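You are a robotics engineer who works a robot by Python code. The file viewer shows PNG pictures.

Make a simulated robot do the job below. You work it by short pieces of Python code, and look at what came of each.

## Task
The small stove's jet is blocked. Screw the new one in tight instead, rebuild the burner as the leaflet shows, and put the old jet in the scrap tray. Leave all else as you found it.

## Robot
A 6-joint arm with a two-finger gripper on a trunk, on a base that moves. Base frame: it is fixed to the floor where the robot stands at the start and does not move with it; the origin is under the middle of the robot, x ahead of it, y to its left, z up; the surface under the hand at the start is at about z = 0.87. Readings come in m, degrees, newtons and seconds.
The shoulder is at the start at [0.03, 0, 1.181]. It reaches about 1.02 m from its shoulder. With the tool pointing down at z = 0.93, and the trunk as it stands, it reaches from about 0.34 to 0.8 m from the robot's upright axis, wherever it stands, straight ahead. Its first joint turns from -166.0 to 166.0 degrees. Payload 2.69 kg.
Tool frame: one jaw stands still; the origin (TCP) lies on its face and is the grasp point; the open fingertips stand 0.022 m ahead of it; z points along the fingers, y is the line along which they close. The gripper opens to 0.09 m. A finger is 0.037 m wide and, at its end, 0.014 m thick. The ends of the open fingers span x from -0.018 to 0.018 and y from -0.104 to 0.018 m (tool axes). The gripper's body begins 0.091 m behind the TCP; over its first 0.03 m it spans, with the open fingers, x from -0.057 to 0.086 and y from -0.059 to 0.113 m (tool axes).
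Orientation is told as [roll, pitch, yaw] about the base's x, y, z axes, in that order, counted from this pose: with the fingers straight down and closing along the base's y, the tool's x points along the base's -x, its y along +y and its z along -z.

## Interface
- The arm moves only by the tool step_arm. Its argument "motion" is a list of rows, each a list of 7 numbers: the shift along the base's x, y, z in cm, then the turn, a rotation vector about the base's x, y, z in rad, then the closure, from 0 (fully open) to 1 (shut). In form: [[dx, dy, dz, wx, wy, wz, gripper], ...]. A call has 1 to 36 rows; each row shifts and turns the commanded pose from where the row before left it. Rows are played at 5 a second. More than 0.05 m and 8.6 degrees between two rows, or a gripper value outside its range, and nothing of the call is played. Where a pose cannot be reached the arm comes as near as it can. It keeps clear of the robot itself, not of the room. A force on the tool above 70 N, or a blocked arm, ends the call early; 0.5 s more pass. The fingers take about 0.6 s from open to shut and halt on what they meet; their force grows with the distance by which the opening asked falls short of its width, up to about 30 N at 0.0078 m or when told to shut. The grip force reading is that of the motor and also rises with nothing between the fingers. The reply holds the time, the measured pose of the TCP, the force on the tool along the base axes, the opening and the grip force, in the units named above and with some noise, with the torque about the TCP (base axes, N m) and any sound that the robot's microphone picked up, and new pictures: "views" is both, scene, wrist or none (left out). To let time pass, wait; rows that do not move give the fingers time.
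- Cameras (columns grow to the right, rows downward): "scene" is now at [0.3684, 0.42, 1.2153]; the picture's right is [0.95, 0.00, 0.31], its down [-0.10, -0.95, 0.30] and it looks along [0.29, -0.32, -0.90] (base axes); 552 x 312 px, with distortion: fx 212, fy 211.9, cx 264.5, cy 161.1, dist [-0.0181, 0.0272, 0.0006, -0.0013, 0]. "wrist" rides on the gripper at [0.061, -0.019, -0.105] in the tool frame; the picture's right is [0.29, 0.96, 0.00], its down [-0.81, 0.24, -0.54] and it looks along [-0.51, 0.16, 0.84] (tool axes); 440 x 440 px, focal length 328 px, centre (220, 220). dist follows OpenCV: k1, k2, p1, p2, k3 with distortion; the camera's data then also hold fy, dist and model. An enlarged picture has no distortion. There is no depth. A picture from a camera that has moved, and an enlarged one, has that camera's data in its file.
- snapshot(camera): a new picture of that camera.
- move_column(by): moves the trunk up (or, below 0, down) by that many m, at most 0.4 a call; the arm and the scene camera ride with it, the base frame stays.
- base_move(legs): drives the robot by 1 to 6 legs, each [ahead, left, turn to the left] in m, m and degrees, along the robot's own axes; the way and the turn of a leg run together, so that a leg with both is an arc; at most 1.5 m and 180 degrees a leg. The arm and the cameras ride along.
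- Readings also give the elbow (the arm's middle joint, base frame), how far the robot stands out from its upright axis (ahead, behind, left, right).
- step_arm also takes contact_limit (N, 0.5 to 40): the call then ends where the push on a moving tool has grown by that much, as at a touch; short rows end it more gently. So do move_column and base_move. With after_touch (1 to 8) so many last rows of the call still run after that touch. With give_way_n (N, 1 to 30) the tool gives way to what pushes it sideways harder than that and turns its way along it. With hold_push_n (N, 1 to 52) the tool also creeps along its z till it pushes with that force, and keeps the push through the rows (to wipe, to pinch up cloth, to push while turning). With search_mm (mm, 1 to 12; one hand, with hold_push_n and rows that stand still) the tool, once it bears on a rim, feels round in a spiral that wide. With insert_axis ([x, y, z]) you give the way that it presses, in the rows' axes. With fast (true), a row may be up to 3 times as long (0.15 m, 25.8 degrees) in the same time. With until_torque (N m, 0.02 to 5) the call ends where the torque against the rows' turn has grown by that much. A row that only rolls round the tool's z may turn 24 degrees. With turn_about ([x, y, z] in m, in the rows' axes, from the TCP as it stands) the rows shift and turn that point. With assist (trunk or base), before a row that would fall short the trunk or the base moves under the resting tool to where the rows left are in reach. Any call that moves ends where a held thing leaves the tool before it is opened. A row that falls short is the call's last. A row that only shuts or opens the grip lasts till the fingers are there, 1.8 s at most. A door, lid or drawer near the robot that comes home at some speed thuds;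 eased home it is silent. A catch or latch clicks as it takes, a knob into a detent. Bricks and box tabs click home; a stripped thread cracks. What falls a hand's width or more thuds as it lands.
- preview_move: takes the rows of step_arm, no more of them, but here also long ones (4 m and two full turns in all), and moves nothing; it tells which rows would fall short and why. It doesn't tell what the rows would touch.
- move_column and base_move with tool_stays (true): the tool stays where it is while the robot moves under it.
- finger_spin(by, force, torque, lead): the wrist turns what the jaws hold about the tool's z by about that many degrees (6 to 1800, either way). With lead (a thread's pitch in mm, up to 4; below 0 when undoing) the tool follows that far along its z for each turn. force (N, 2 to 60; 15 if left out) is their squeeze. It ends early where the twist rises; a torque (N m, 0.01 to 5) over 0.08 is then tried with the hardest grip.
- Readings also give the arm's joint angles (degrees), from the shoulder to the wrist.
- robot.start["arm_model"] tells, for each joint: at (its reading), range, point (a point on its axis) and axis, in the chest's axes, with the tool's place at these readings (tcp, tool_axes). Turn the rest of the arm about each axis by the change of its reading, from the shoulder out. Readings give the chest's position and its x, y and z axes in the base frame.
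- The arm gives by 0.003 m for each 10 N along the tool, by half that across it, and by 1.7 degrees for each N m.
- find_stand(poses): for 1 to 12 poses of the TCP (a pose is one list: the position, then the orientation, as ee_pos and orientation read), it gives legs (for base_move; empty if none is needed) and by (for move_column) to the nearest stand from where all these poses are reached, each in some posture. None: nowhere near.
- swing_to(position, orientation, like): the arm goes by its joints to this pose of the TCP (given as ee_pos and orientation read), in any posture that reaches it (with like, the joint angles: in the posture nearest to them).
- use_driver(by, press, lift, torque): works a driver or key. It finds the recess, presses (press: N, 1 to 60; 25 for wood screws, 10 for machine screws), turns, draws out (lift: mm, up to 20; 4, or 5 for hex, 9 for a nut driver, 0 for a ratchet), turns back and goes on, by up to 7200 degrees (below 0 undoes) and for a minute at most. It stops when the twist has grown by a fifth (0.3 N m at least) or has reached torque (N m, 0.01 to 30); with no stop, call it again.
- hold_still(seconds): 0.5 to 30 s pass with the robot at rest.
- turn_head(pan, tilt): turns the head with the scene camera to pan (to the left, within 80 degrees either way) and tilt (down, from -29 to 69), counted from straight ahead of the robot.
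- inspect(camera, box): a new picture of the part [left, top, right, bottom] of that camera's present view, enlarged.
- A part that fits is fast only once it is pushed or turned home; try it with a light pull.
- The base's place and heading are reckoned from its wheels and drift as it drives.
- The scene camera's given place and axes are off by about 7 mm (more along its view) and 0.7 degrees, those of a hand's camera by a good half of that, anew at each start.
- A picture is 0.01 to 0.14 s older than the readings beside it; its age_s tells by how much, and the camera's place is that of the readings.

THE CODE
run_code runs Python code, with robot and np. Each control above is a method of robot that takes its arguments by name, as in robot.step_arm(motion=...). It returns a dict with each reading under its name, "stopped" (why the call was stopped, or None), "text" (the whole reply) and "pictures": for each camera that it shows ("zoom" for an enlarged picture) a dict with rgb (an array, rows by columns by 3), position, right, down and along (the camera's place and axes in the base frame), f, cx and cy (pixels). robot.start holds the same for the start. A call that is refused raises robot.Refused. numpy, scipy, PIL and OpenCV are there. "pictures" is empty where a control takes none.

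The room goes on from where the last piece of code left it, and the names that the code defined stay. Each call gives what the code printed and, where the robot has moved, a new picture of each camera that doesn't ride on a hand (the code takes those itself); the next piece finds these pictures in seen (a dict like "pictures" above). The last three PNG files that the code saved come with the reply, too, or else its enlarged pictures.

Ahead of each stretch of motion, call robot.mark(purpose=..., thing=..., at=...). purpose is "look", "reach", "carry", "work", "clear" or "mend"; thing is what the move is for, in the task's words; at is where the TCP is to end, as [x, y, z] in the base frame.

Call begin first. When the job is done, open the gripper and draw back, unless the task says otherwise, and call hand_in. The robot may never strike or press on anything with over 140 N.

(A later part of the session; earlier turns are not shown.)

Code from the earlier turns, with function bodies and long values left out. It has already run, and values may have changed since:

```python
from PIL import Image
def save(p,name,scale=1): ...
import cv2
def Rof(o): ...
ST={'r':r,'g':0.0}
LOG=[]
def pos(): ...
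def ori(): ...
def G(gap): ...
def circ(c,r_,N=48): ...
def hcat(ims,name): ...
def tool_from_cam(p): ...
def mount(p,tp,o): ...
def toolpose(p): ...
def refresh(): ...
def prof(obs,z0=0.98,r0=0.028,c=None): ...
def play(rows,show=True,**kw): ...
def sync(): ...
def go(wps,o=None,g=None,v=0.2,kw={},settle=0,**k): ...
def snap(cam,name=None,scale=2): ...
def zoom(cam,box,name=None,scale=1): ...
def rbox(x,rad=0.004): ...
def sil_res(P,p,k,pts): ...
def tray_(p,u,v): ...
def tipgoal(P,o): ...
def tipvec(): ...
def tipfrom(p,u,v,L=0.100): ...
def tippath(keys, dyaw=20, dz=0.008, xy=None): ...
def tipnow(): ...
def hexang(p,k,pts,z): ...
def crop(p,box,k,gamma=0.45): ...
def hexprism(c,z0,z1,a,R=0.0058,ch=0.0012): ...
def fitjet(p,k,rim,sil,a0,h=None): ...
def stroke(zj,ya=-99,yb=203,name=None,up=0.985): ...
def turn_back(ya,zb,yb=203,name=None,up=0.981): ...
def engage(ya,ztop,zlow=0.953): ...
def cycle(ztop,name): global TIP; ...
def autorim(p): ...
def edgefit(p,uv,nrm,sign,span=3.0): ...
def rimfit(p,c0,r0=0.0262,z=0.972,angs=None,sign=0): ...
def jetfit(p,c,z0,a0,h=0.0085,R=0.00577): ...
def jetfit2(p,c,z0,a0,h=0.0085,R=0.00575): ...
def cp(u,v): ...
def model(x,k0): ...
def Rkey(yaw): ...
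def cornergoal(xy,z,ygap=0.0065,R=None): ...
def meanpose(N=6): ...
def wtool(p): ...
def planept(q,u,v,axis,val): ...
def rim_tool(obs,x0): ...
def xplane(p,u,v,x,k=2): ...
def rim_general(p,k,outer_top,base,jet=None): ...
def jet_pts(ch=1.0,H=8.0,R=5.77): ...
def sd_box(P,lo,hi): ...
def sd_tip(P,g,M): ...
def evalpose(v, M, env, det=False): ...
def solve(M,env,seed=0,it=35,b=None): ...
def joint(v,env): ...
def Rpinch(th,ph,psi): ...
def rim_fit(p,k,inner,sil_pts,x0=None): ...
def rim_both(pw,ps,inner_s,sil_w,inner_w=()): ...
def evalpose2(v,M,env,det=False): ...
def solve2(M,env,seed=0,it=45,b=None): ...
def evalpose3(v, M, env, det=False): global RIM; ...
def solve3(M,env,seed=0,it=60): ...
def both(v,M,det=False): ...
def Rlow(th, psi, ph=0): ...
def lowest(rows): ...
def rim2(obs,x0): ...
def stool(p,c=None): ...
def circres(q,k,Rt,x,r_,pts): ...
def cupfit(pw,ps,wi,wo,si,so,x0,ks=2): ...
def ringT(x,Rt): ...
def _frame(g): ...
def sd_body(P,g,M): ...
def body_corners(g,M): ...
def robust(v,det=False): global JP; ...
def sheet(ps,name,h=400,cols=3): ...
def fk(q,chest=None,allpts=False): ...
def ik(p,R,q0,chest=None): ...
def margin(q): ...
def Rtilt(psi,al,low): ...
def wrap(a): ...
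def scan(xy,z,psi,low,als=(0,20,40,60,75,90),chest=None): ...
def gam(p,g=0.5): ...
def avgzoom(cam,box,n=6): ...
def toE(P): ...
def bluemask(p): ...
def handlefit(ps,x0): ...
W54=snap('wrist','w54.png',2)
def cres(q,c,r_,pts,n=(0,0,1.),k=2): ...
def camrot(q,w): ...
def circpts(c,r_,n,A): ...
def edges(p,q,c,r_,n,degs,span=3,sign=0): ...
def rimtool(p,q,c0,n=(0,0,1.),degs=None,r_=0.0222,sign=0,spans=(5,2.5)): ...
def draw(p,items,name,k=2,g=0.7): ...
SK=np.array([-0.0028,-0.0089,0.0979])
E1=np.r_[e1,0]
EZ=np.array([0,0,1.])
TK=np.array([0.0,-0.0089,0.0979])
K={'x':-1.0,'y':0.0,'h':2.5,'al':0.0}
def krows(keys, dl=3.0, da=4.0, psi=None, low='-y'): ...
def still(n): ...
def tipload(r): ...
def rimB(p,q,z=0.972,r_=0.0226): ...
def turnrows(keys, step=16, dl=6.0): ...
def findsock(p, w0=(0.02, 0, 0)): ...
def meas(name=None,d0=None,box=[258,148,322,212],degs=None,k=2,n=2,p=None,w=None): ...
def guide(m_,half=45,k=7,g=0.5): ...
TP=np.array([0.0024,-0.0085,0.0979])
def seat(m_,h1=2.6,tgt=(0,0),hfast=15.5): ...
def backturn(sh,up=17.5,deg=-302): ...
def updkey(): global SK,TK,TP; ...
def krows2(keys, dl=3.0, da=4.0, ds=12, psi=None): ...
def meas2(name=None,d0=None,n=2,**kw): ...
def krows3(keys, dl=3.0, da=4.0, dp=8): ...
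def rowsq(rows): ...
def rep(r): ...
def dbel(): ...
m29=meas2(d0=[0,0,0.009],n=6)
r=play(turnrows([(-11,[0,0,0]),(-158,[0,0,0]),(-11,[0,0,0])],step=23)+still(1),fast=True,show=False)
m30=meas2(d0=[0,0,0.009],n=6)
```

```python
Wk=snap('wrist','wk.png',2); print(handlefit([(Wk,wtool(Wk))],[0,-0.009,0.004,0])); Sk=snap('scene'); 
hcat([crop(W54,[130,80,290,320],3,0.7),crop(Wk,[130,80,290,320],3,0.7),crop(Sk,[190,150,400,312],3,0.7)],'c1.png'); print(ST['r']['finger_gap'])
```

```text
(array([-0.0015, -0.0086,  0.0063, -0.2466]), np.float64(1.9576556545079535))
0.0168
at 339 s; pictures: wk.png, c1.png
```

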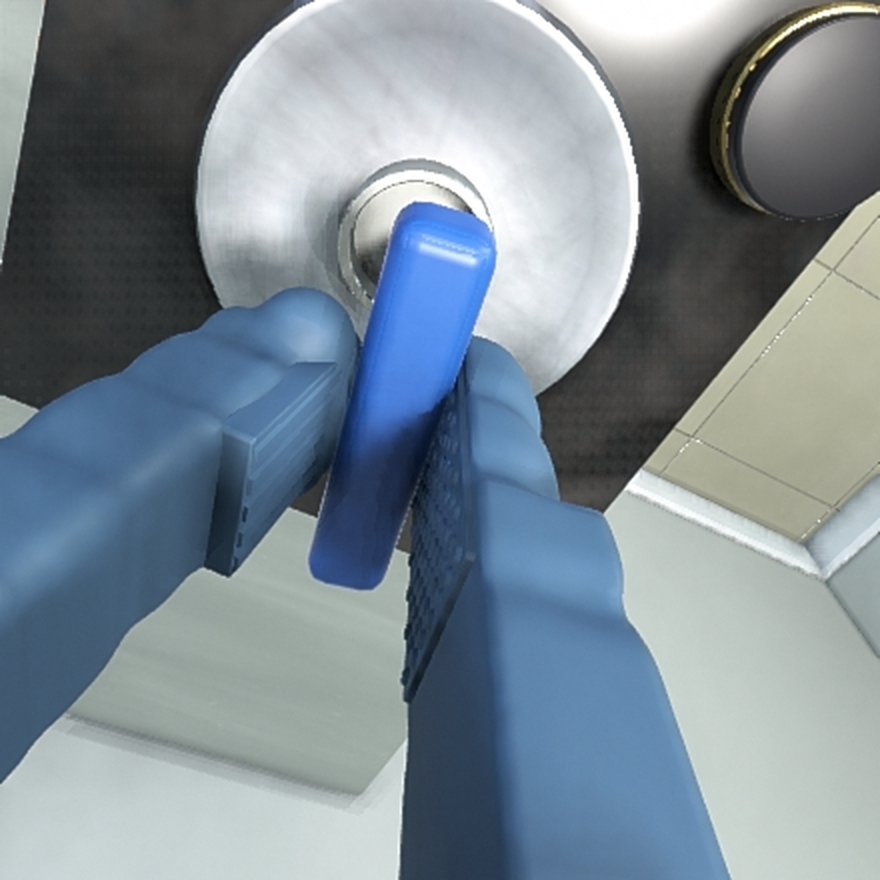

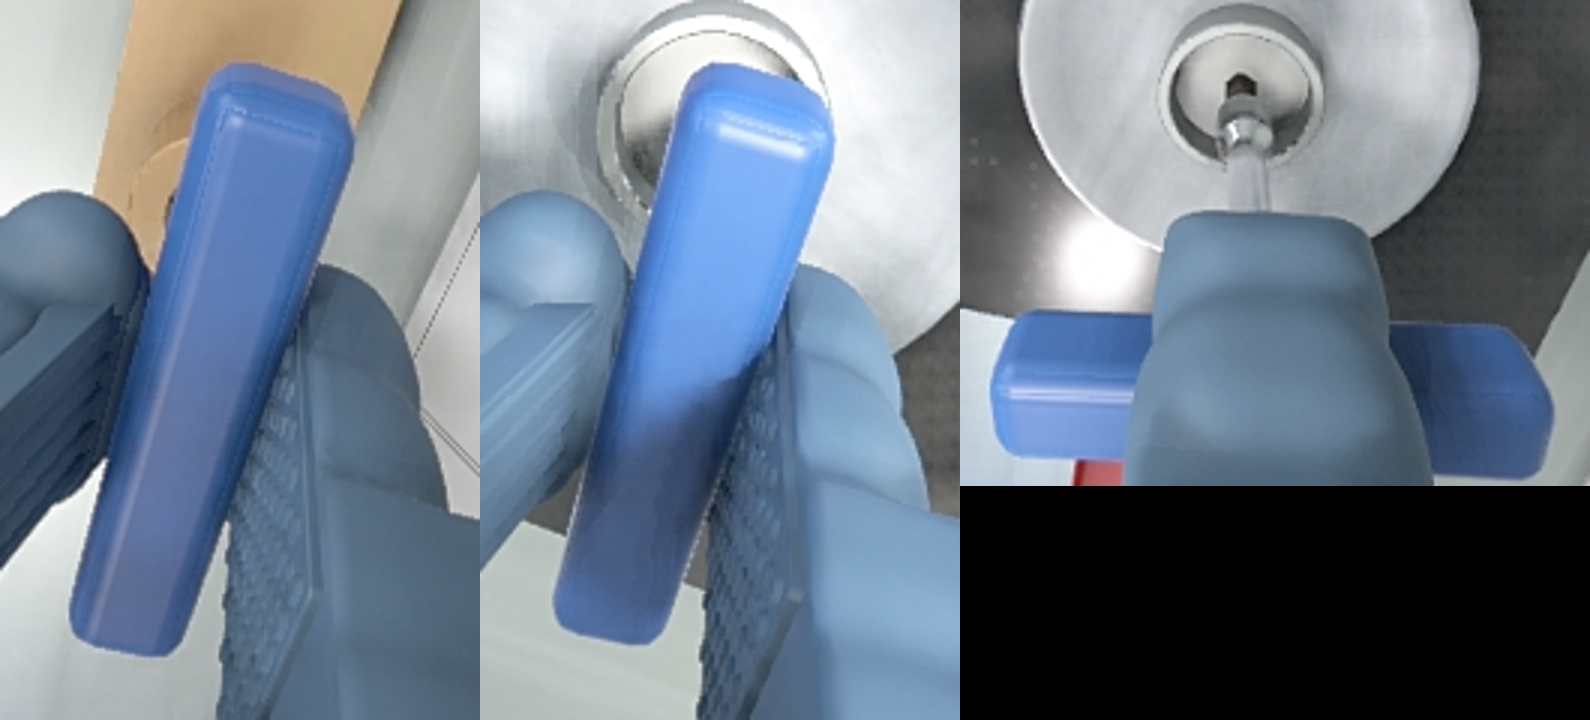

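```python
r=play(turnrows([(-11,[0,0,0]),(-98,-1.0*E1+[0,0,-4]),(-11,[0,0,-2])],step=23)+still(1),fast=True,show=False); m31=meas2(d0=[0,0,0.004]); print(ori())
r=seat(m31,h1=3.0,hfast=15.5,tgt=(0.2,-0.4)); m32=meas2(d0=[0,0,-0.011])
assert not r['stopped'] and m32['d'][2]*1000+14<5.5
robot.mark(purpose='work',thing='old jet: unscrew under a light pull',at=[0.398,0.37,1.06])
K.update(x=0.3,y=0.3,h=m32['d'][2]*1000+14,al=0,psi=4,sp=0)
r=play(krows3([(2.6,3.2,17.5,0,24),(2.6,4.8,17.5,0,44),(2.6,6.0,17.5,0,174)],dl=1.8,da=4.4,dp=10)+still(3),fast=True,until_torque=0.7); rep(r)
m33=meas2('m33.png',d0=dbel())
```

```text
mouth from cup centre: e1 -0.9  e2 -1.7  above floor 18.8 mm  (res 0.07) w [0.0163 0.0208]
[ -0.2637   0.1352 -85.6986]
seat: went down 11.5 of 12.5 [-0.3, 0.2, -0.5] tip side load (e1,e2,z) 0.0 0.3 0.0 stopped in row 3: the force on the tool changed by as much as was asked; the commanded pose now lies on the row's line, as far along as the tool got
mouth from cup centre: e1 1.5  e2 -1.5  above floor 4.2 mm  (res 0.04) w [0.0167 0.0204]
Traceback (most recent call last):
  File "code156", line 3, in <module>
    assert not r['stopped'] and m32['d'][2]*1000+14<5.5
           ^^^^^^^^^^^^^^^^^^^^^^^^^^^^^^^^^^^^^^^^^^^^
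AssertionError
at 342 s; pictures: scene, 689_zoom.png, 693_zoom.png, 695_zoom.png
```

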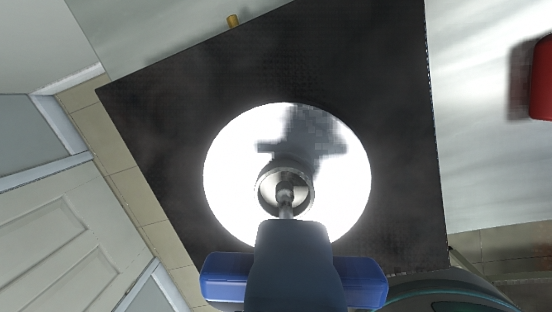

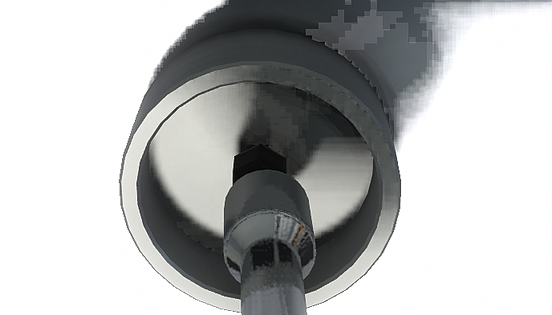

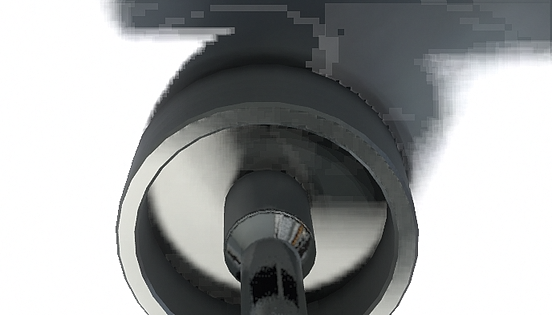

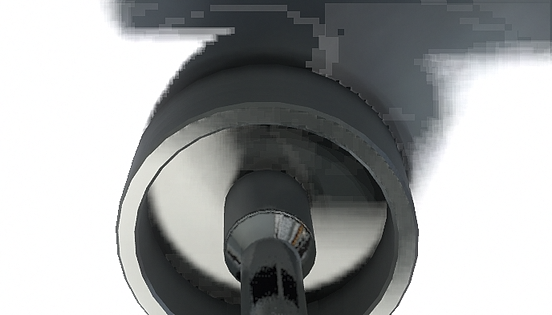

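```python
robot.mark(purpose='work',thing='old jet: unscrew under a light pull',at=[0.398,0.37,1.06])
K.update(x=1.2,y=0.7,h=4.0,al=0,psi=4,sp=0)
r=play(krows3([(2.6,3.2,17.5,0,24),(2.6,4.8,17.5,0,44),(2.6,6.0,17.5,0,174)],dl=1.8,da=4.4,dp=10)+still(3),fast=True,until_torque=0.7); rep(r)
m33=meas2('m33.png',d0=dbel())
```

```text
t: 346.9 | ee_pos: [0.4348, 0.3565, 1.0588] | orientation: [17.2, 0.8, 84.2] | wrist_force: [0.6, -3.7, -1.9] | wrist_torque: [-0.4, -0.11, 0.06] | finger_gap: 0.0168 | finger_force: 29.9 | joint angles: [-36.7, 35.7, 0.0, 92.5, 12.1, 65.7, -53.7]
   > mean force: [0.57, -3.39, -1.5]
   > joints allow a turn about the tool's z of: [220.0, -110.0]
force along lean -0.9 side -3.3 up -0.6 | torque about side -0.15, lean 0.39, z 0.06
mouth from cup centre: e1 -1.7  e2 1.2  above floor 4.2 mm  (res 0.05) w [0.0233 0.0195]
at 347 s; pictures: scene, m33.png
```

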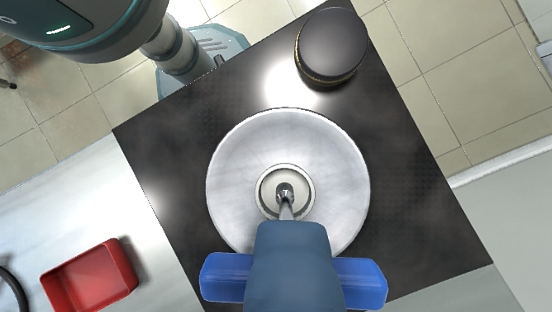

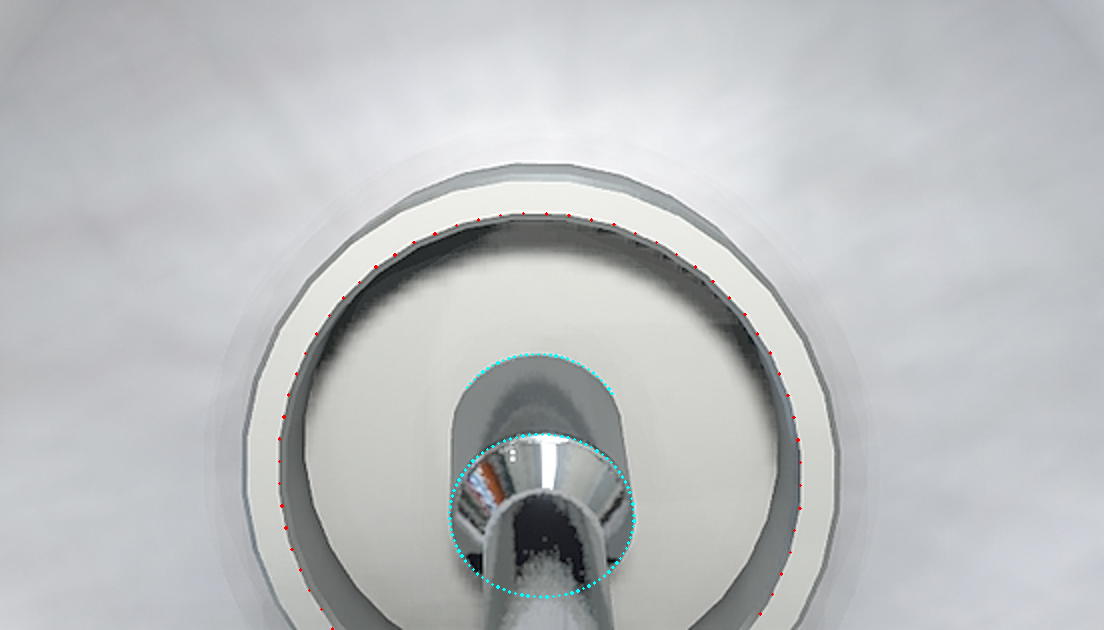

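```python
r=play(krows3([(2.9,6.8,18,-2.0,184),(2.9,7.6,18,-2.0,308),(2.9,7.8,18,-2.0,314)],dl=2.4,da=4.4,dp=10)+still(3),fast=True,until_torque=0.7); rep(r)
m34=meas2('m34.png',d0=dbel())
```

```text
t: 350.6 | ee_pos: [0.3986, 0.3677, 1.0621] | orientation: [17.9, -0.1, -135.9] | wrist_force: [-0.5, -0.1, -2.4] | wrist_torque: [0.16, 0.1, 0.01] | finger_gap: 0.0168 | finger_force: 30.1 | joint angles: [-52.9, 28.2, 0.0, 105.7, -22.9, 51.3, -155.8]
   > mean force: [-0.7, 0.0, -1.36]
   > joints allow a turn about the tool's z of: [320.0, -10.0]
force along lean -0.5 side 0.5 up -0.5 | torque about side -0.18, lean 0.04, z 0.01
mouth from cup centre: e1 0.9  e2 -1.5  above floor 8.1 mm  (res 0.08) w [0.0162 0.0146]
at 351 s; pictures: scene, m34.png
```

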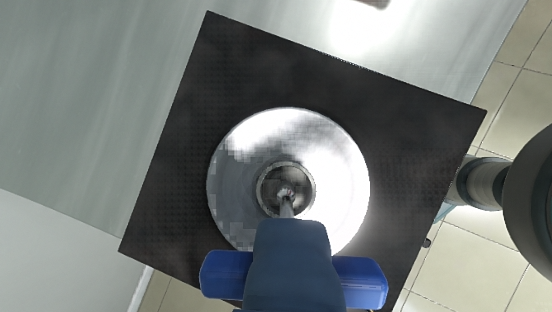

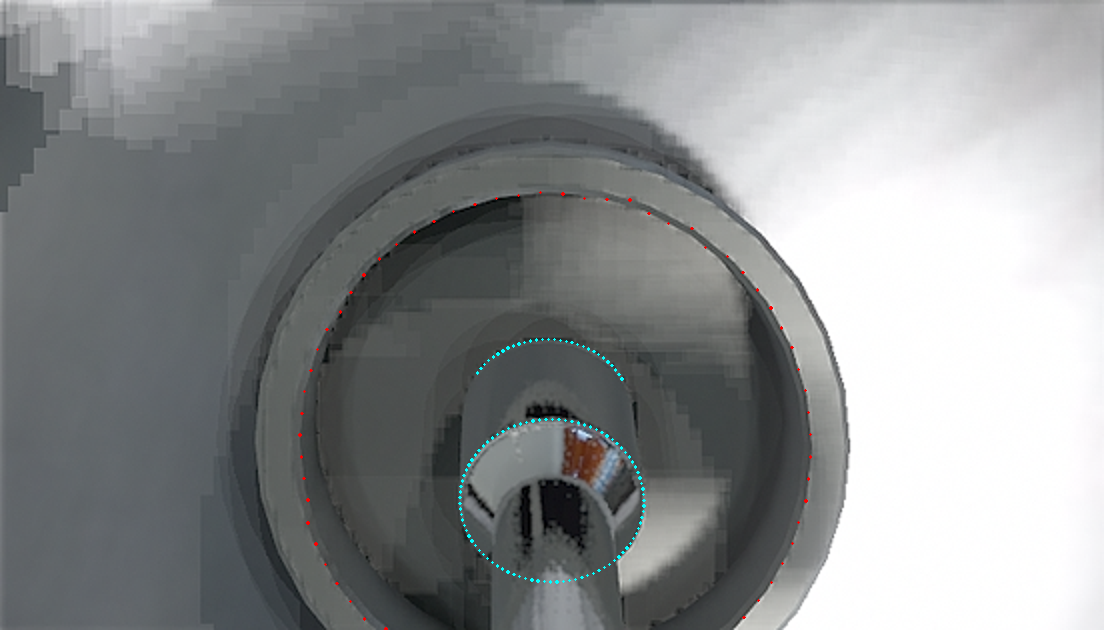

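```python
robot.mark(purpose='work',thing='old jet: unscrew, turn back for the next stroke',at=[0.423,0.353,1.08])
r=play(krows3([(1.0,7.6,4,-2.0,314),(0.6,12,0,-2.0,314),(0.6,23,0,-2.0,314)],dl=6,da=5.2)+still(1),show=False)
K.update(x=0,y=0,h=23,al=0); m35=meas2(d0=[0,0,0.009],n=6)
TP[0]=TK[0]=0.003
r=play(turnrows([(-11,[0,0,0]),(-158,[0,0,0]),(-11,[0,0,0])],step=23)+still(1),fast=True,show=False); m36=meas2(d0=[0,0,0.009],n=6); print(ori())
hcat([guide(m35,g=0.4),guide(m36)],'c1.png')
```

```text
mouth from cup centre: e1 1.1  e2 -0.3  above floor 23.0 mm  (res 0.20) w [0.0162 0.0137]
mouth from cup centre: e1 -3.7  e2 2.7  above floor 26.6 mm  (res 0.11) w [0.0035 0.0149]
[ 5.5599 -0.362  43.6711]
at 354 s; pictures: scene, c1.png
```

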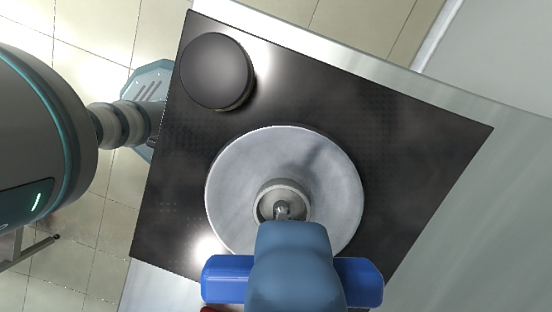

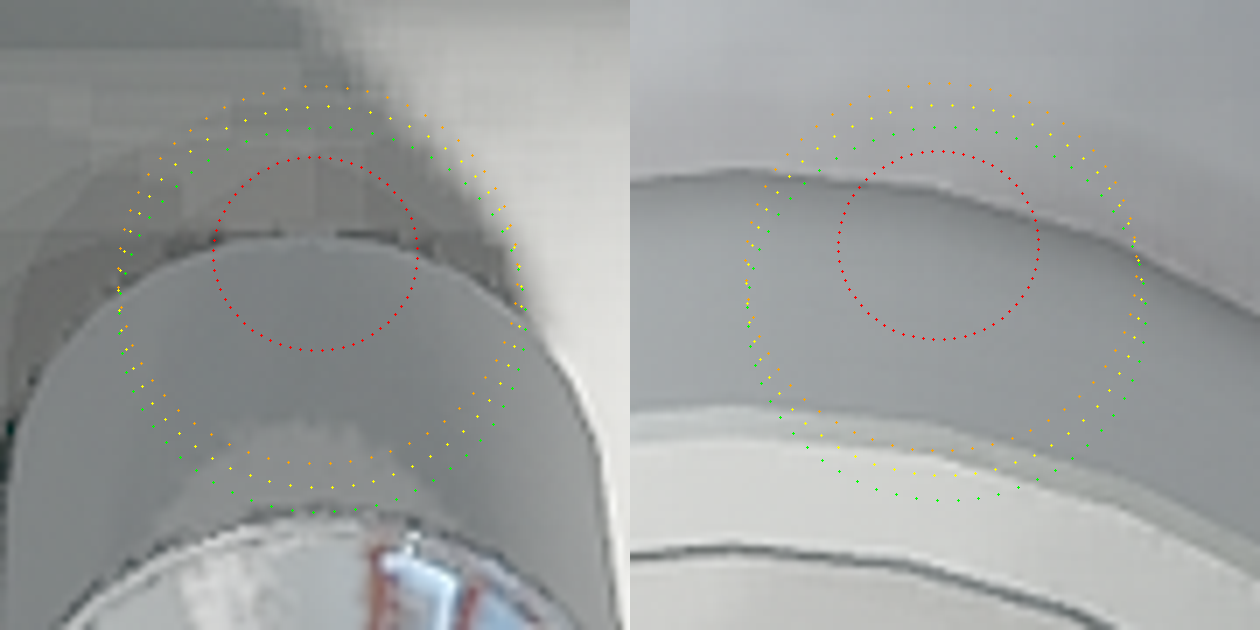

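```python
for l in LOG[-2:]: print(l,'\n')
Sx=zoom('scene',[240,170,330,240],'sx.png',2); Wx=snap('wrist','wx.png',2); save(gam(m35,0.6),'m35.png',2)
```

```text
t: 351.7
ee_pos: [0.4106, 0.354, 1.0632]
orientation: [6.4, -0.2, -136.2]
wrist_force: [0.3, -0.9, -0.1]
wrist_torque: [0.0, 0.02, 0.04]
finger_gap: 0.0168
finger_force: 30.2
joint angles: [-45.7, 26.4, 0.0, 106.4, -8.6, 47.7, -172.4]
elbow: [0.1802, 0.153, 1.5275]
out of reach, approached as far as the arm can: row 3 (row 3: joint 6 at its end (1 is at the shoulder); short by 0.004 m and 2.0 degrees)
joints allow a turn about the tool's z of: [340.0, 0.0]
trunk travel left (down, up): [-0.25, 0.29]
robot x, y, heading: [0.0003, -0.0028, -0.2]
stands out: [0.517, 0.27, 0.443, 0.27]
chest position: [0.0021, 0.0022, 1.181]
chest axes: [[1.0, 0.0001, -0.0022], [-0.0001, 1.0, -0.002], [0.0022, 0.002, 1.0]]
head pan, tilt: [5.0, 19.9] 

t: 353.8
ee_pos: [0.4068, 0.3713, 1.0629]
orientation: [5.6, -0.4, 43.5]
wrist_force: [5.7, -0.2, 1.0]
wrist_torque: [-0.02, -0.56, 0.1]
finger_gap: 0.0185
finger_force: 29.9
joint angles: [-42.2, 26.9, 0.0, 105.4, 7.6, 47.5, -6.6]
elbow: [0.1909, 0.1464, 1.5241]
joints allow a turn about the tool's z of: [180.0, -160.0]
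trunk travel left (down, up): [-0.25, 0.29]
robot x, y, heading: [0.0003, -0.0028, -0.2]
stands out: [0.484, 0.27, 0.468, 0.27]
chest position: [0.0028, 0.0028, 1.1803]
chest axes: [[1.0, -0.0001, -0.003], [0.0, 1.0, -0.0016], [0.003, 0.0016, 1.0]]
head pan, tilt: [5.0, 19.9]
at 354 s; pictures: sx.png, wx.png, m35.png
```

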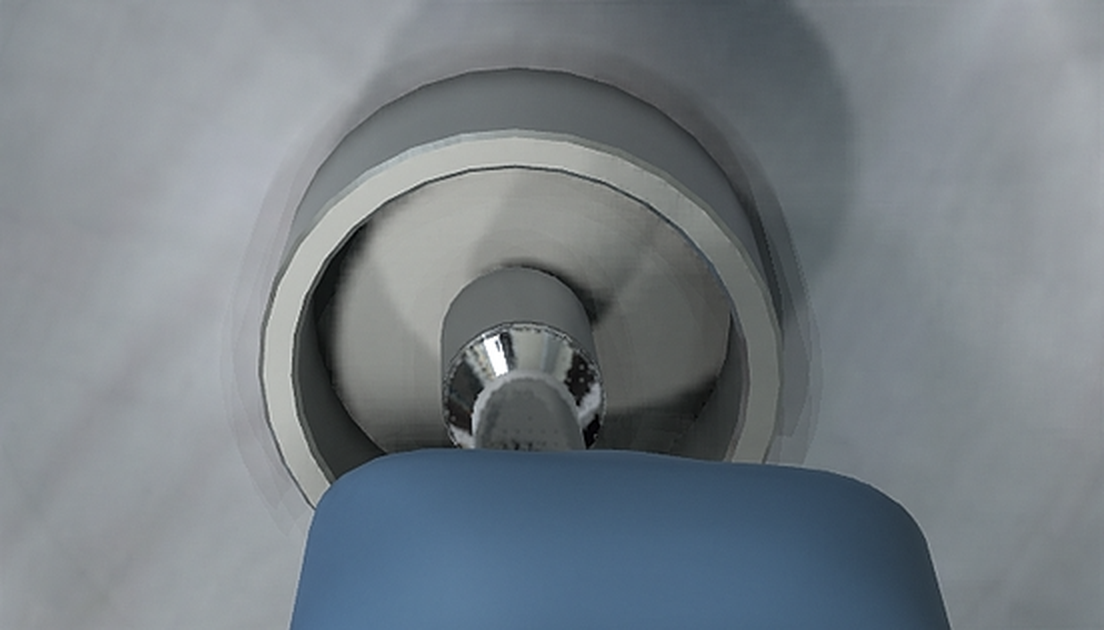

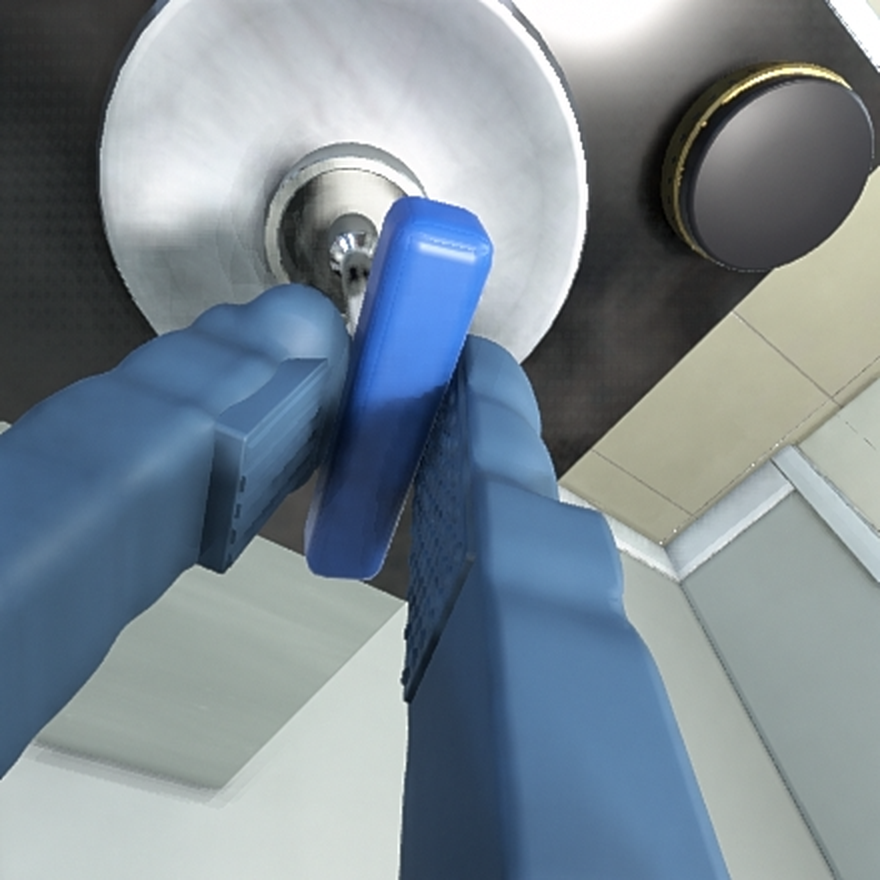

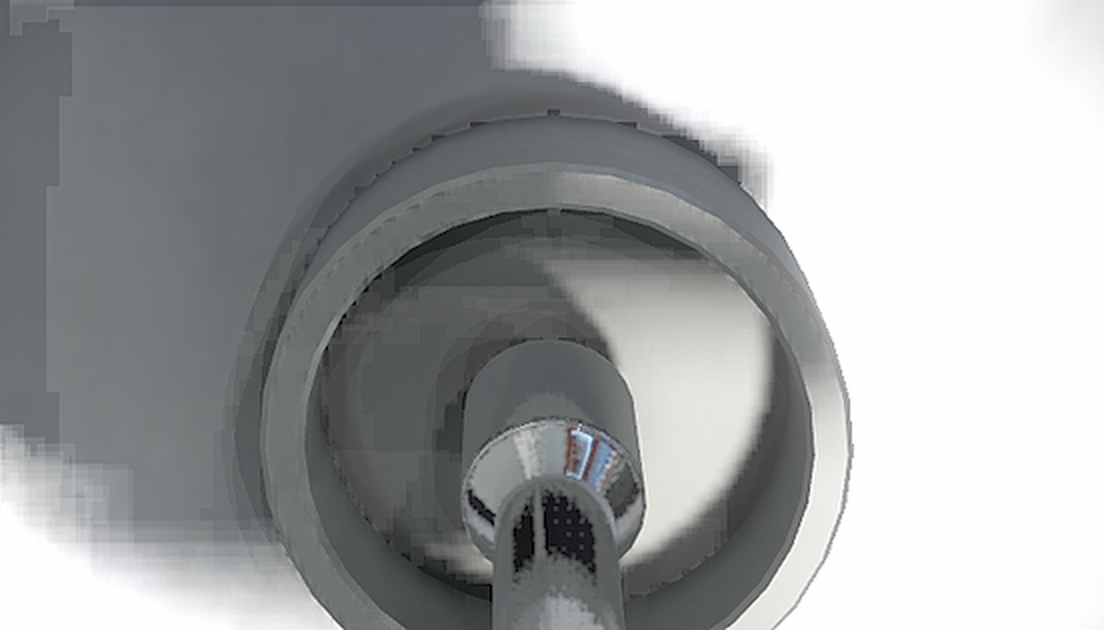

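```python
_play0=play
def play(rows,show=True,**kw):
    r=_play0(rows,show,**kw)
    if 'out of reach' in r['text']:
        sync(); raise RuntimeError([l for l in r['text'].split('\n') if 'out of reach' in l][0])
    return r
sync(); robot.mark(purpose='mend',thing='socket key: set it straight in the grip',at=[0.409,0.3615,1.058])
r=go([[0.4100,0.3622,1.0620]],o=[0,0,44],v=0.02,settle=3); print(tipload(r))
Sx=zoom('scene',[240,150,330,220],'sx.png',2)
```

```text
t: 355.2 | ee_pos: [0.4092, 0.3627, 1.0615] | orientation: [0.7, 0.6, 44.1] | wrist_force: [0.1, 1.2, -0.4] | wrist_torque: [0.0, 0.0, -0.02] | finger_gap: 0.017 | finger_force: 30.2 | joint angles: [-43.5, 27.1, 0.0, 105.3, 0.9, 48.0, -1.2]
   > mean force: [0.31, 0.03, -0.97]
   > joints allow a turn about the tool's z of: [170.0, -170.0]
  cmd [0.41   0.3622 1.062 ] cam pose [0.4079 0.3637 1.0617] [ 0.5679  0.5027 44.2451]
tip side load (e1,e2,z) -0.0 0.0 -0.0
at 355 s; pictures: scene, sx.png
```

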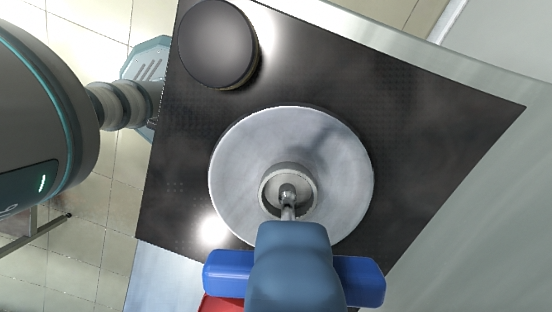

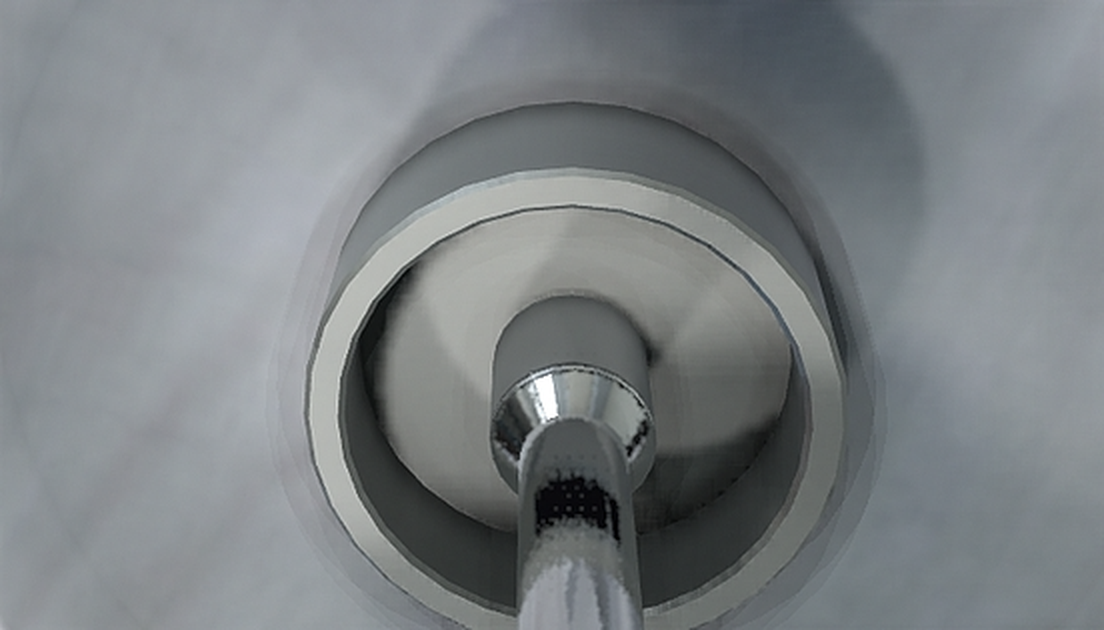

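```python
sync(); ST['cmdR']=Rof([0.6,0.5,44.1])
r=go([ST['cmd']+[0.0004,-0.0006,-0.008]],o=[0,0,44],v=0.015,kw=dict(contact_limit=3)); z0=pos()[2]
print(z0)
r=play([[0,0,0,0,0,0,G(0.0215)],[0,0,-0.12,0,0,0,G(0.0215)],[0,0,-0.12,0,0,0,G(0.0215)],[0,0,0,0,0,0,1.0],[0,0,0,0,0,0,1.0]])
Wk=snap('wrist','wk.png',2); print(handlefit([(Wk,wtool(Wk))],[0,-0.009,0.004,0])); Sx=zoom('scene',[240,150,330,220],'sx.png',2)
```

```text
t: 356.3 | ee_pos: [0.4098, 0.3619, 1.0603] | orientation: [0.8, 0.4, 44.2] | wrist_force: [0.7, 0.6, -0.6] | wrist_torque: [0.12, -0.1, 0.02] | finger_gap: 0.0169 | finger_force: 30.0 | joint angles: [-43.3, 27.0, 0.0, 105.6, 0.9, 47.5, -1.5] | stopped: stopped in row 3: the force on the tool changed by as much as was asked; the commanded pose now lies on the row's line, as far along as the tool got
   > joints allow a turn about the tool's z of: [170.0, -170.0]
   > stopped in row 3: the force on the tool changed by as much as was asked; the commanded pose now lies on the row's line, as far along as the tool got
  cmd [0.4098 0.3619 1.0603] cam pose [0.4084 0.3614 1.0597] [ 0.674   0.3686 44.2124]
1.0597404972453492
t: 357.9 | ee_pos: [0.4105, 0.3619, 1.0573] | orientation: [0.2, 0.5, 44.2] | wrist_force: [0.0, 0.0, 0.5] | wrist_torque: [0.01, 0.02, -0.03] | finger_gap: 0.0171 | finger_force: 30.3 | joint angles: [-43.6, 27.3, 0.0, 105.6, 0.3, 47.4, -0.8]
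   > mean force: [-0.06, 0.25, 0.71]
   > joints allow a turn about the tool's z of: [170.0, -170.0]
(array([ 0.0005, -0.0081,  0.0026, -1.2424]), np.float64(4.7794830962966754))
at 358 s; pictures: scene, wk.png, sx.png
```

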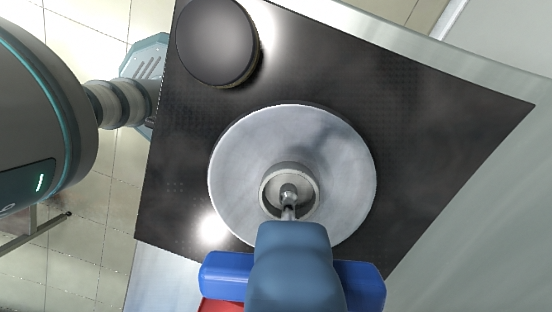

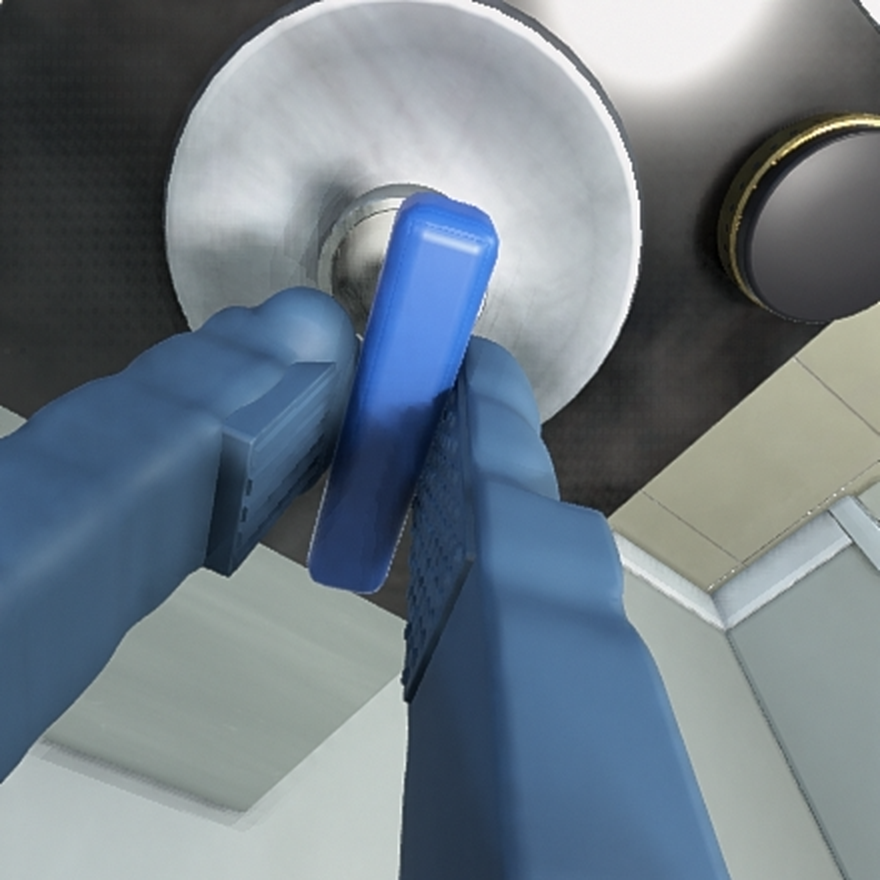

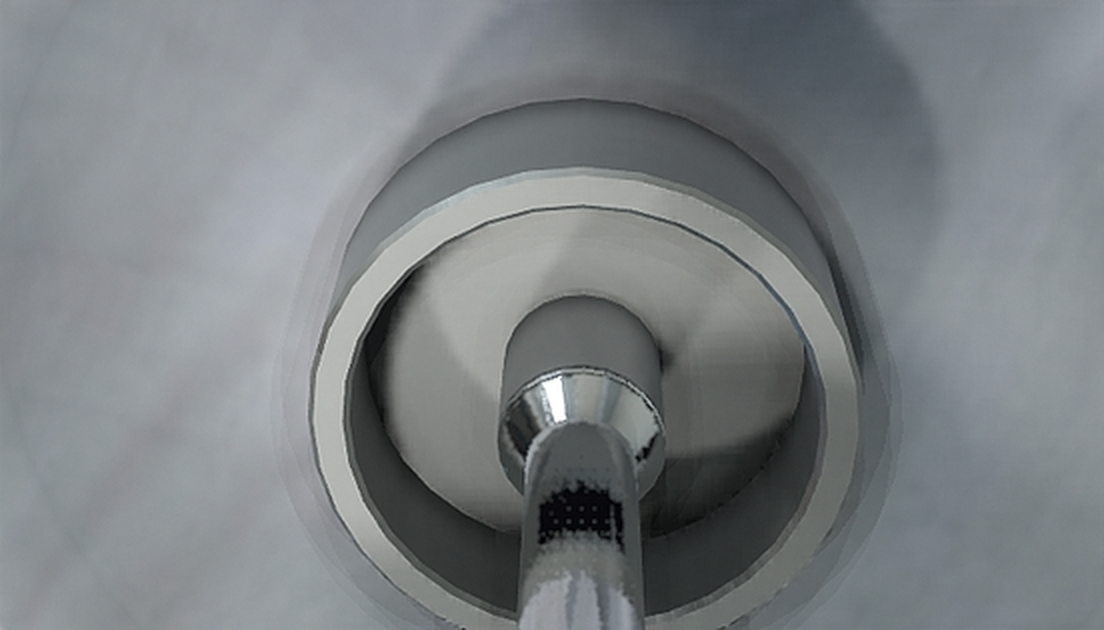

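```python
def bluemask(p):
    a=cv2.GaussianBlur(np.asarray(p['rgb']).astype(np.float32),(0,0),0.6); r_,g_,b_=a[...,0],a[...,1],a[...,2]
    return ((b_-g_)>1.25*np.maximum(g_-r_,0)+4)&(b_>1.35*g_)&(b_>40)
Image.fromarray(np.hstack([bluemask(W54),bluemask(Wk)]).astype(np.uint8)*255).save('mk.png')
print(handlefit([(W54,wtool(W54))],[0,-0.009,0.004,0]),handlefit([(Wk,wtool(Wk))],[0,-0.009,0.004,0]))
SK[2]=0.0975; m37=meas2('m37.png',d0=[0,0,-0.013])
```

```text
(array([-0.001 , -0.0092,  0.0035,  0.1191]), np.float64(1.2397365964617177)) (array([ 0.0008, -0.0089,  0.0033, -0.2418]), np.float64(0.8691631530149402))
mouth from cup centre: e1 -0.7  e2 1.1  above floor 3.3 mm  (res 0.05) w [0.0216 0.0038]
at 358 s; pictures: mk.png, m37.png
```

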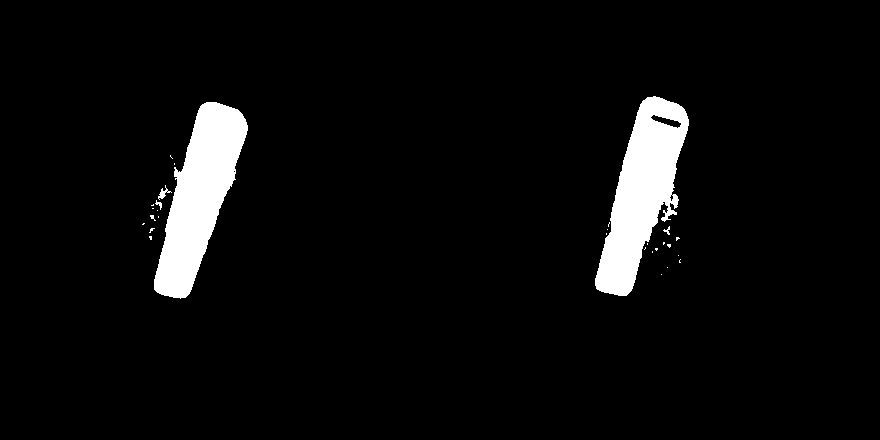

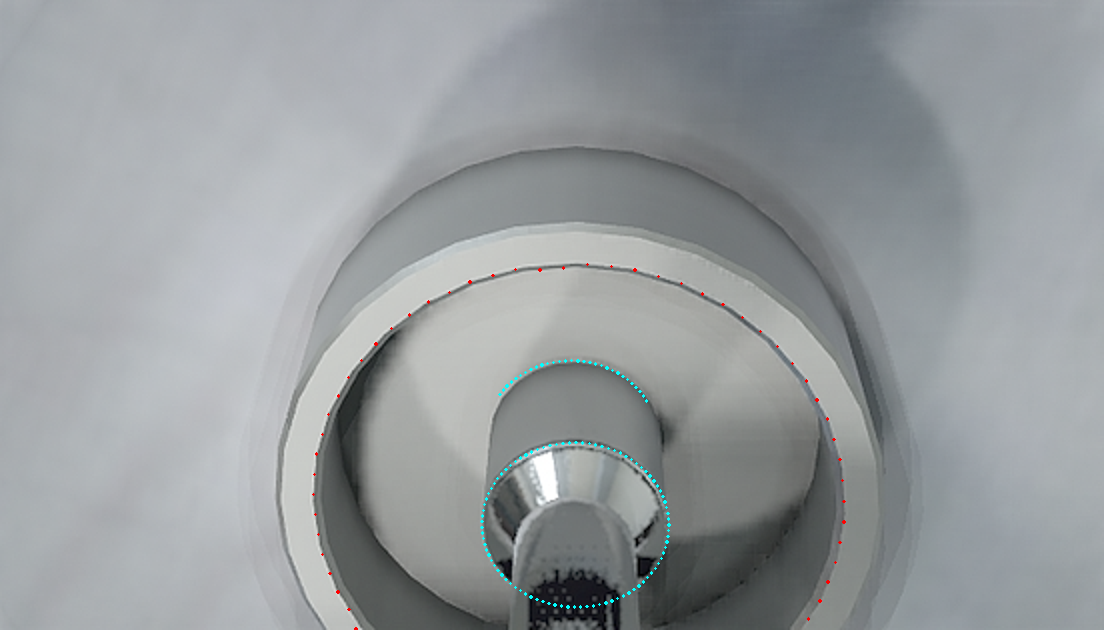

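```python
SK[2]=TK[2]=TP[2]=0.0977; TK[0]=TP[0]=0.0010; TK[1]=TP[1]=-0.0087
def meas2(name=None,d0=None,n=2,w0=(0.016,0.006,0),**kw):
    p=avgzoom('scene',kw.pop('box',[256,147,320,211]),n); return meas(name,d0,p=p,w=findsock(p,w0),**kw)
sync(); ST['cmdR']=Rof([0.2,0.4,44.1])
robot.mark(purpose='work',thing='old jet: unscrew, turn back for the next stroke',at=[0.423,0.353,1.08])
r=go([ST['cmd']+[0,0,0.022]],o=[0,0,44],v=0.05,settle=1); m38=meas2(d0=[0,0,0.010],n=6)
r=play(turnrows([(-11,[0,0,0]),(-98,[0,0,0]),(-11,[0,0,0])],step=23)+still(1),fast=True); m39=meas2(d0=[0,0,0.010],n=6)
hcat([guide(m38),guide(m39,g=0.4)],'c1.png')
```

```text
t: 358.9 | ee_pos: [0.4105, 0.3618, 1.0786] | orientation: [0.2, 0.1, 44.3] | wrist_force: [-0.1, 0.2, -1.9] | wrist_torque: [0.01, 0.01, 0.05] | finger_gap: 0.0171 | finger_force: 30.1 | joint angles: [-43.6, 25.4, 0.0, 104.9, 0.3, 49.7, -0.8]
   > joints allow a turn about the tool's z of: [170.0, -170.0]
  cmd [0.4074 0.3617 1.0797] cam pose [0.4084 0.3622 1.0786] [ 0.0681  0.1151 44.2006]
mouth from cup centre: e1 -0.0  e2 1.2  above floor 25.4 mm  (res 0.07) w [0.0216 0.0037]
t: 360.7 | ee_pos: [0.4232, 0.3559, 1.0792] | orientation: [0.3, 0.0, -75.9] | wrist_force: [-0.3, 0.0, -0.1] | wrist_torque: [-0.01, -0.05, 0.02] | finger_gap: 0.0171 | finger_force: 30.2 | joint angles: [-42.3, 25.9, 0.0, 104.0, -0.2, 49.6, 118.3]
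   > joints allow a turn about the tool's z of: [50.0, -290.0]
mouth from cup centre: e1 0.9  e2 1.4  above floor 25.8 mm  (res 0.13) w [0.0174 0.0037]
at 361 s; pictures: scene, c1.png
```

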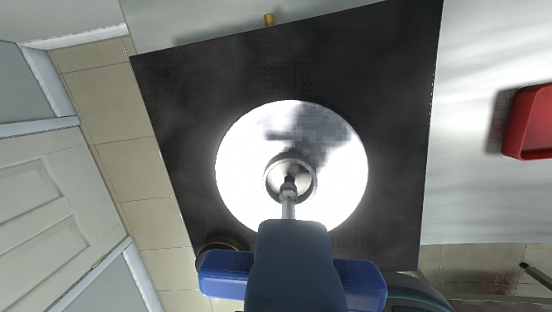

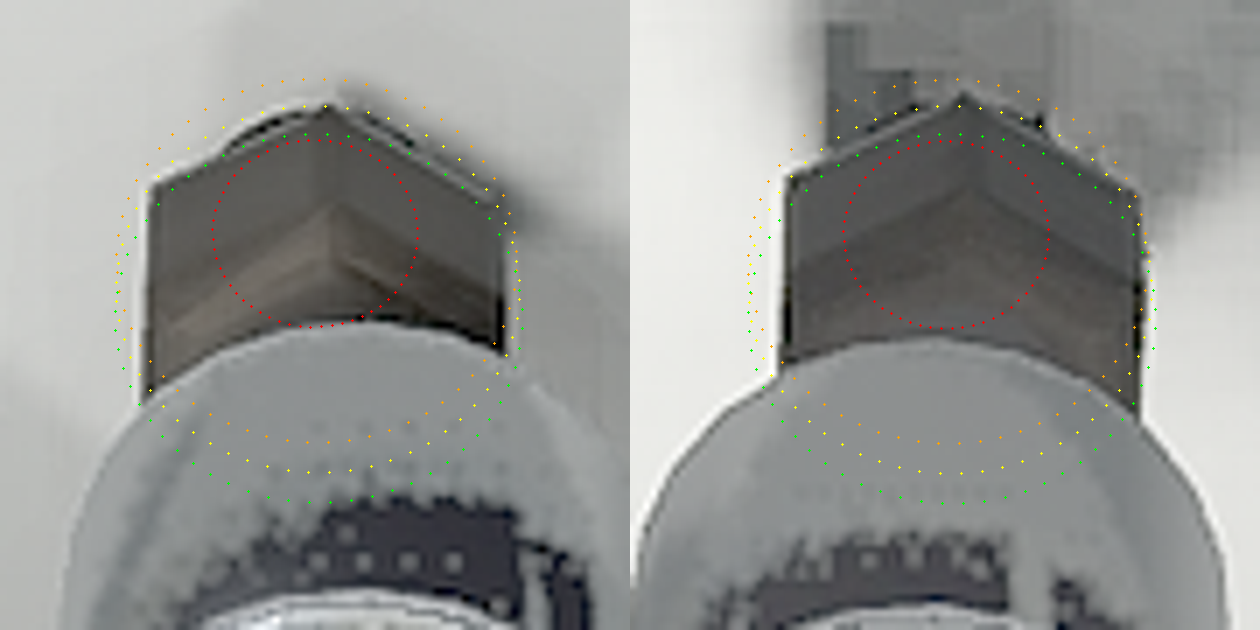

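```python
r=seat(m39,h1=3.6,hfast=15.5,tgt=(0,0)); m40=meas2(d0=[0,0,-0.011]); print(pos())
assert m40['d'][2]*1000+14<6.0
robot.mark(purpose='work',thing='old jet: unscrew under a light pull',at=[0.432,0.365,1.06])
r=play(turnrows([(8,[0,0,0]),(172,[0,0,0.3])],step=16),fast=True,until_torque=0.9); print(tipload(r))
K.update(x=0,y=0,h=3.5,al=0,psi=194,sp=0)
r=play(krows3([(3.4,4.6,20,0,214)],da=4,dp=5)+still(3),until_torque=0.7); rep(r); m41=meas2('m41.png',d0=dbel())
```

```text
seat: went down 10.5 of 11.9 [-0.5, -0.4, -0.1] tip side load (e1,e2,z) -0.0 0.5 0.0 stopped in row 3: the force on the tool changed by as much as was asked; the commanded pose now lies on the row's line, as far along as the tool got
mouth from cup centre: e1 2.2  e2 -0.5  above floor 5.3 mm  (res 0.05) w [0.015  0.0046]
[0.4233 0.3544 1.0574]
t: 365.9 | ee_pos: [0.4065, 0.3534, 1.0582] | orientation: [0.3, -0.2, 103.8] | wrist_force: [-0.9, 0.4, 0.0] | wrist_torque: [0.06, 0.07, -0.03] | finger_gap: 0.0165 | finger_force: 30.5 | joint angles: [-42.9, 26.2, 0.0, 107.4, 0.4, 46.4, -61.2]
   > joints allow a turn about the tool's z of: [230.0, -110.0]
tip side load (e1,e2,z) -0.4 0.8 -0.1
t: 367.5 | ee_pos: [0.4333, 0.3673, 1.0579] | orientation: [20.0, -0.1, 123.6] | wrist_force: [0.1, 1.8, 0.0] | wrist_torque: [0.14, -0.11, 0.02] | finger_gap: 0.0165 | finger_force: 30.1 | joint angles: [-41.1, 40.2, 0.0, 84.7, 2.7, 74.7, -83.8]
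   > mean force: [0.36, 1.01, 0.03]
   > joints allow a turn about the tool's z of: [250.0, -80.0]
force along lean -0.9 side 0.6 up 0.9 | torque about side -0.17, lean -0.05, z 0.02
mouth from cup centre: e1 -2.1  e2 -0.7  above floor 5.8 mm  (res 0.03) w [0.0188 0.008 ]
at 368 s; pictures: scene, m41.png
```

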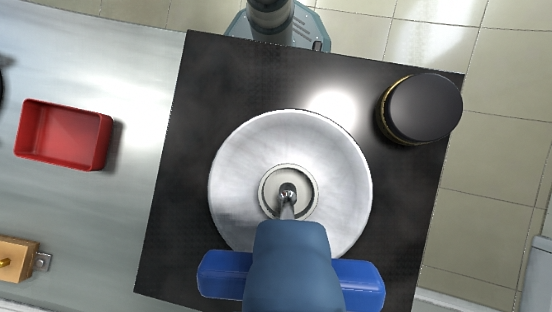

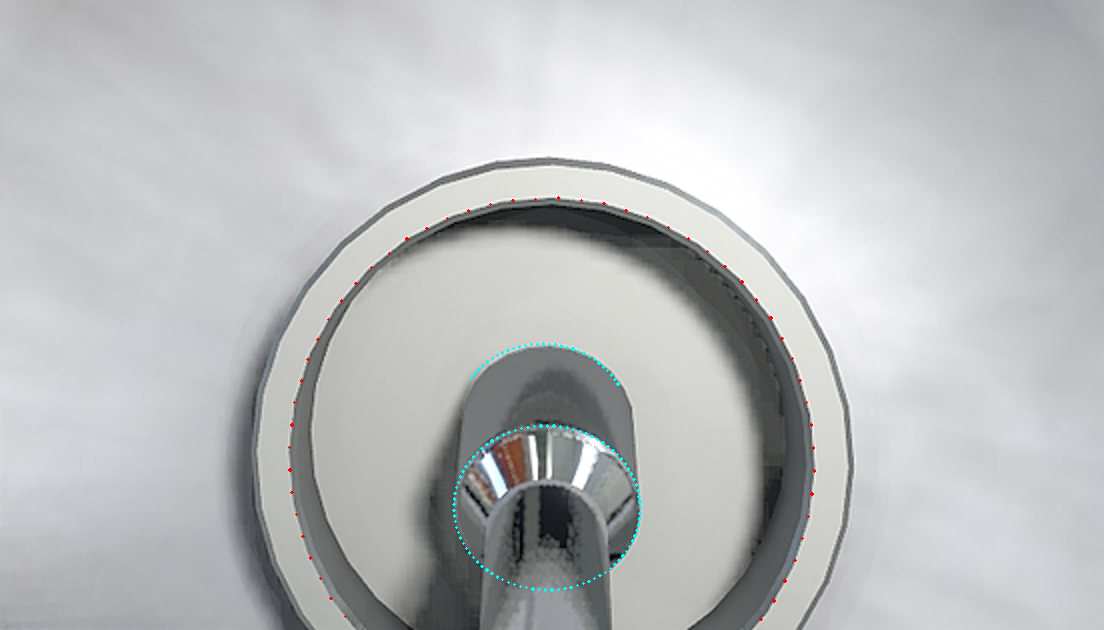

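```python
r=play(krows3([(3.4,4.6,22.5,0.3,214),(3.2,7.6,22.5,0.3,214)],dl=1.5,da=2.5,dp=5)+still(2),until_torque=0.7); rep(r); m42=meas2('m42.png',d0=dbel())
```

```text
t: 368.8 | ee_pos: [0.4361, 0.3685, 1.0563] | orientation: [22.3, 0.2, 123.8] | wrist_force: [-1.3, -1.7, -4.4] | wrist_torque: [0.06, -0.18, 0.05] | finger_gap: 0.0165 | finger_force: 30.3 | joint angles: [-41.1, 42.1, 0.0, 81.7, 2.8, 78.1, -83.7]
   > mean force: [-0.77, -0.95, -4.33]
   > joints allow a turn about the tool's z of: [250.0, -80.0]
force along lean 1.2 side -0.4 up -3.4 | torque about side -0.18, lean 0.05, z 0.05
mouth from cup centre: e1 -2.1  e2 -0.6  above floor 6.1 mm  (res 0.03) w [0.0198 0.0075]
at 369 s; pictures: scene, m42.png
```

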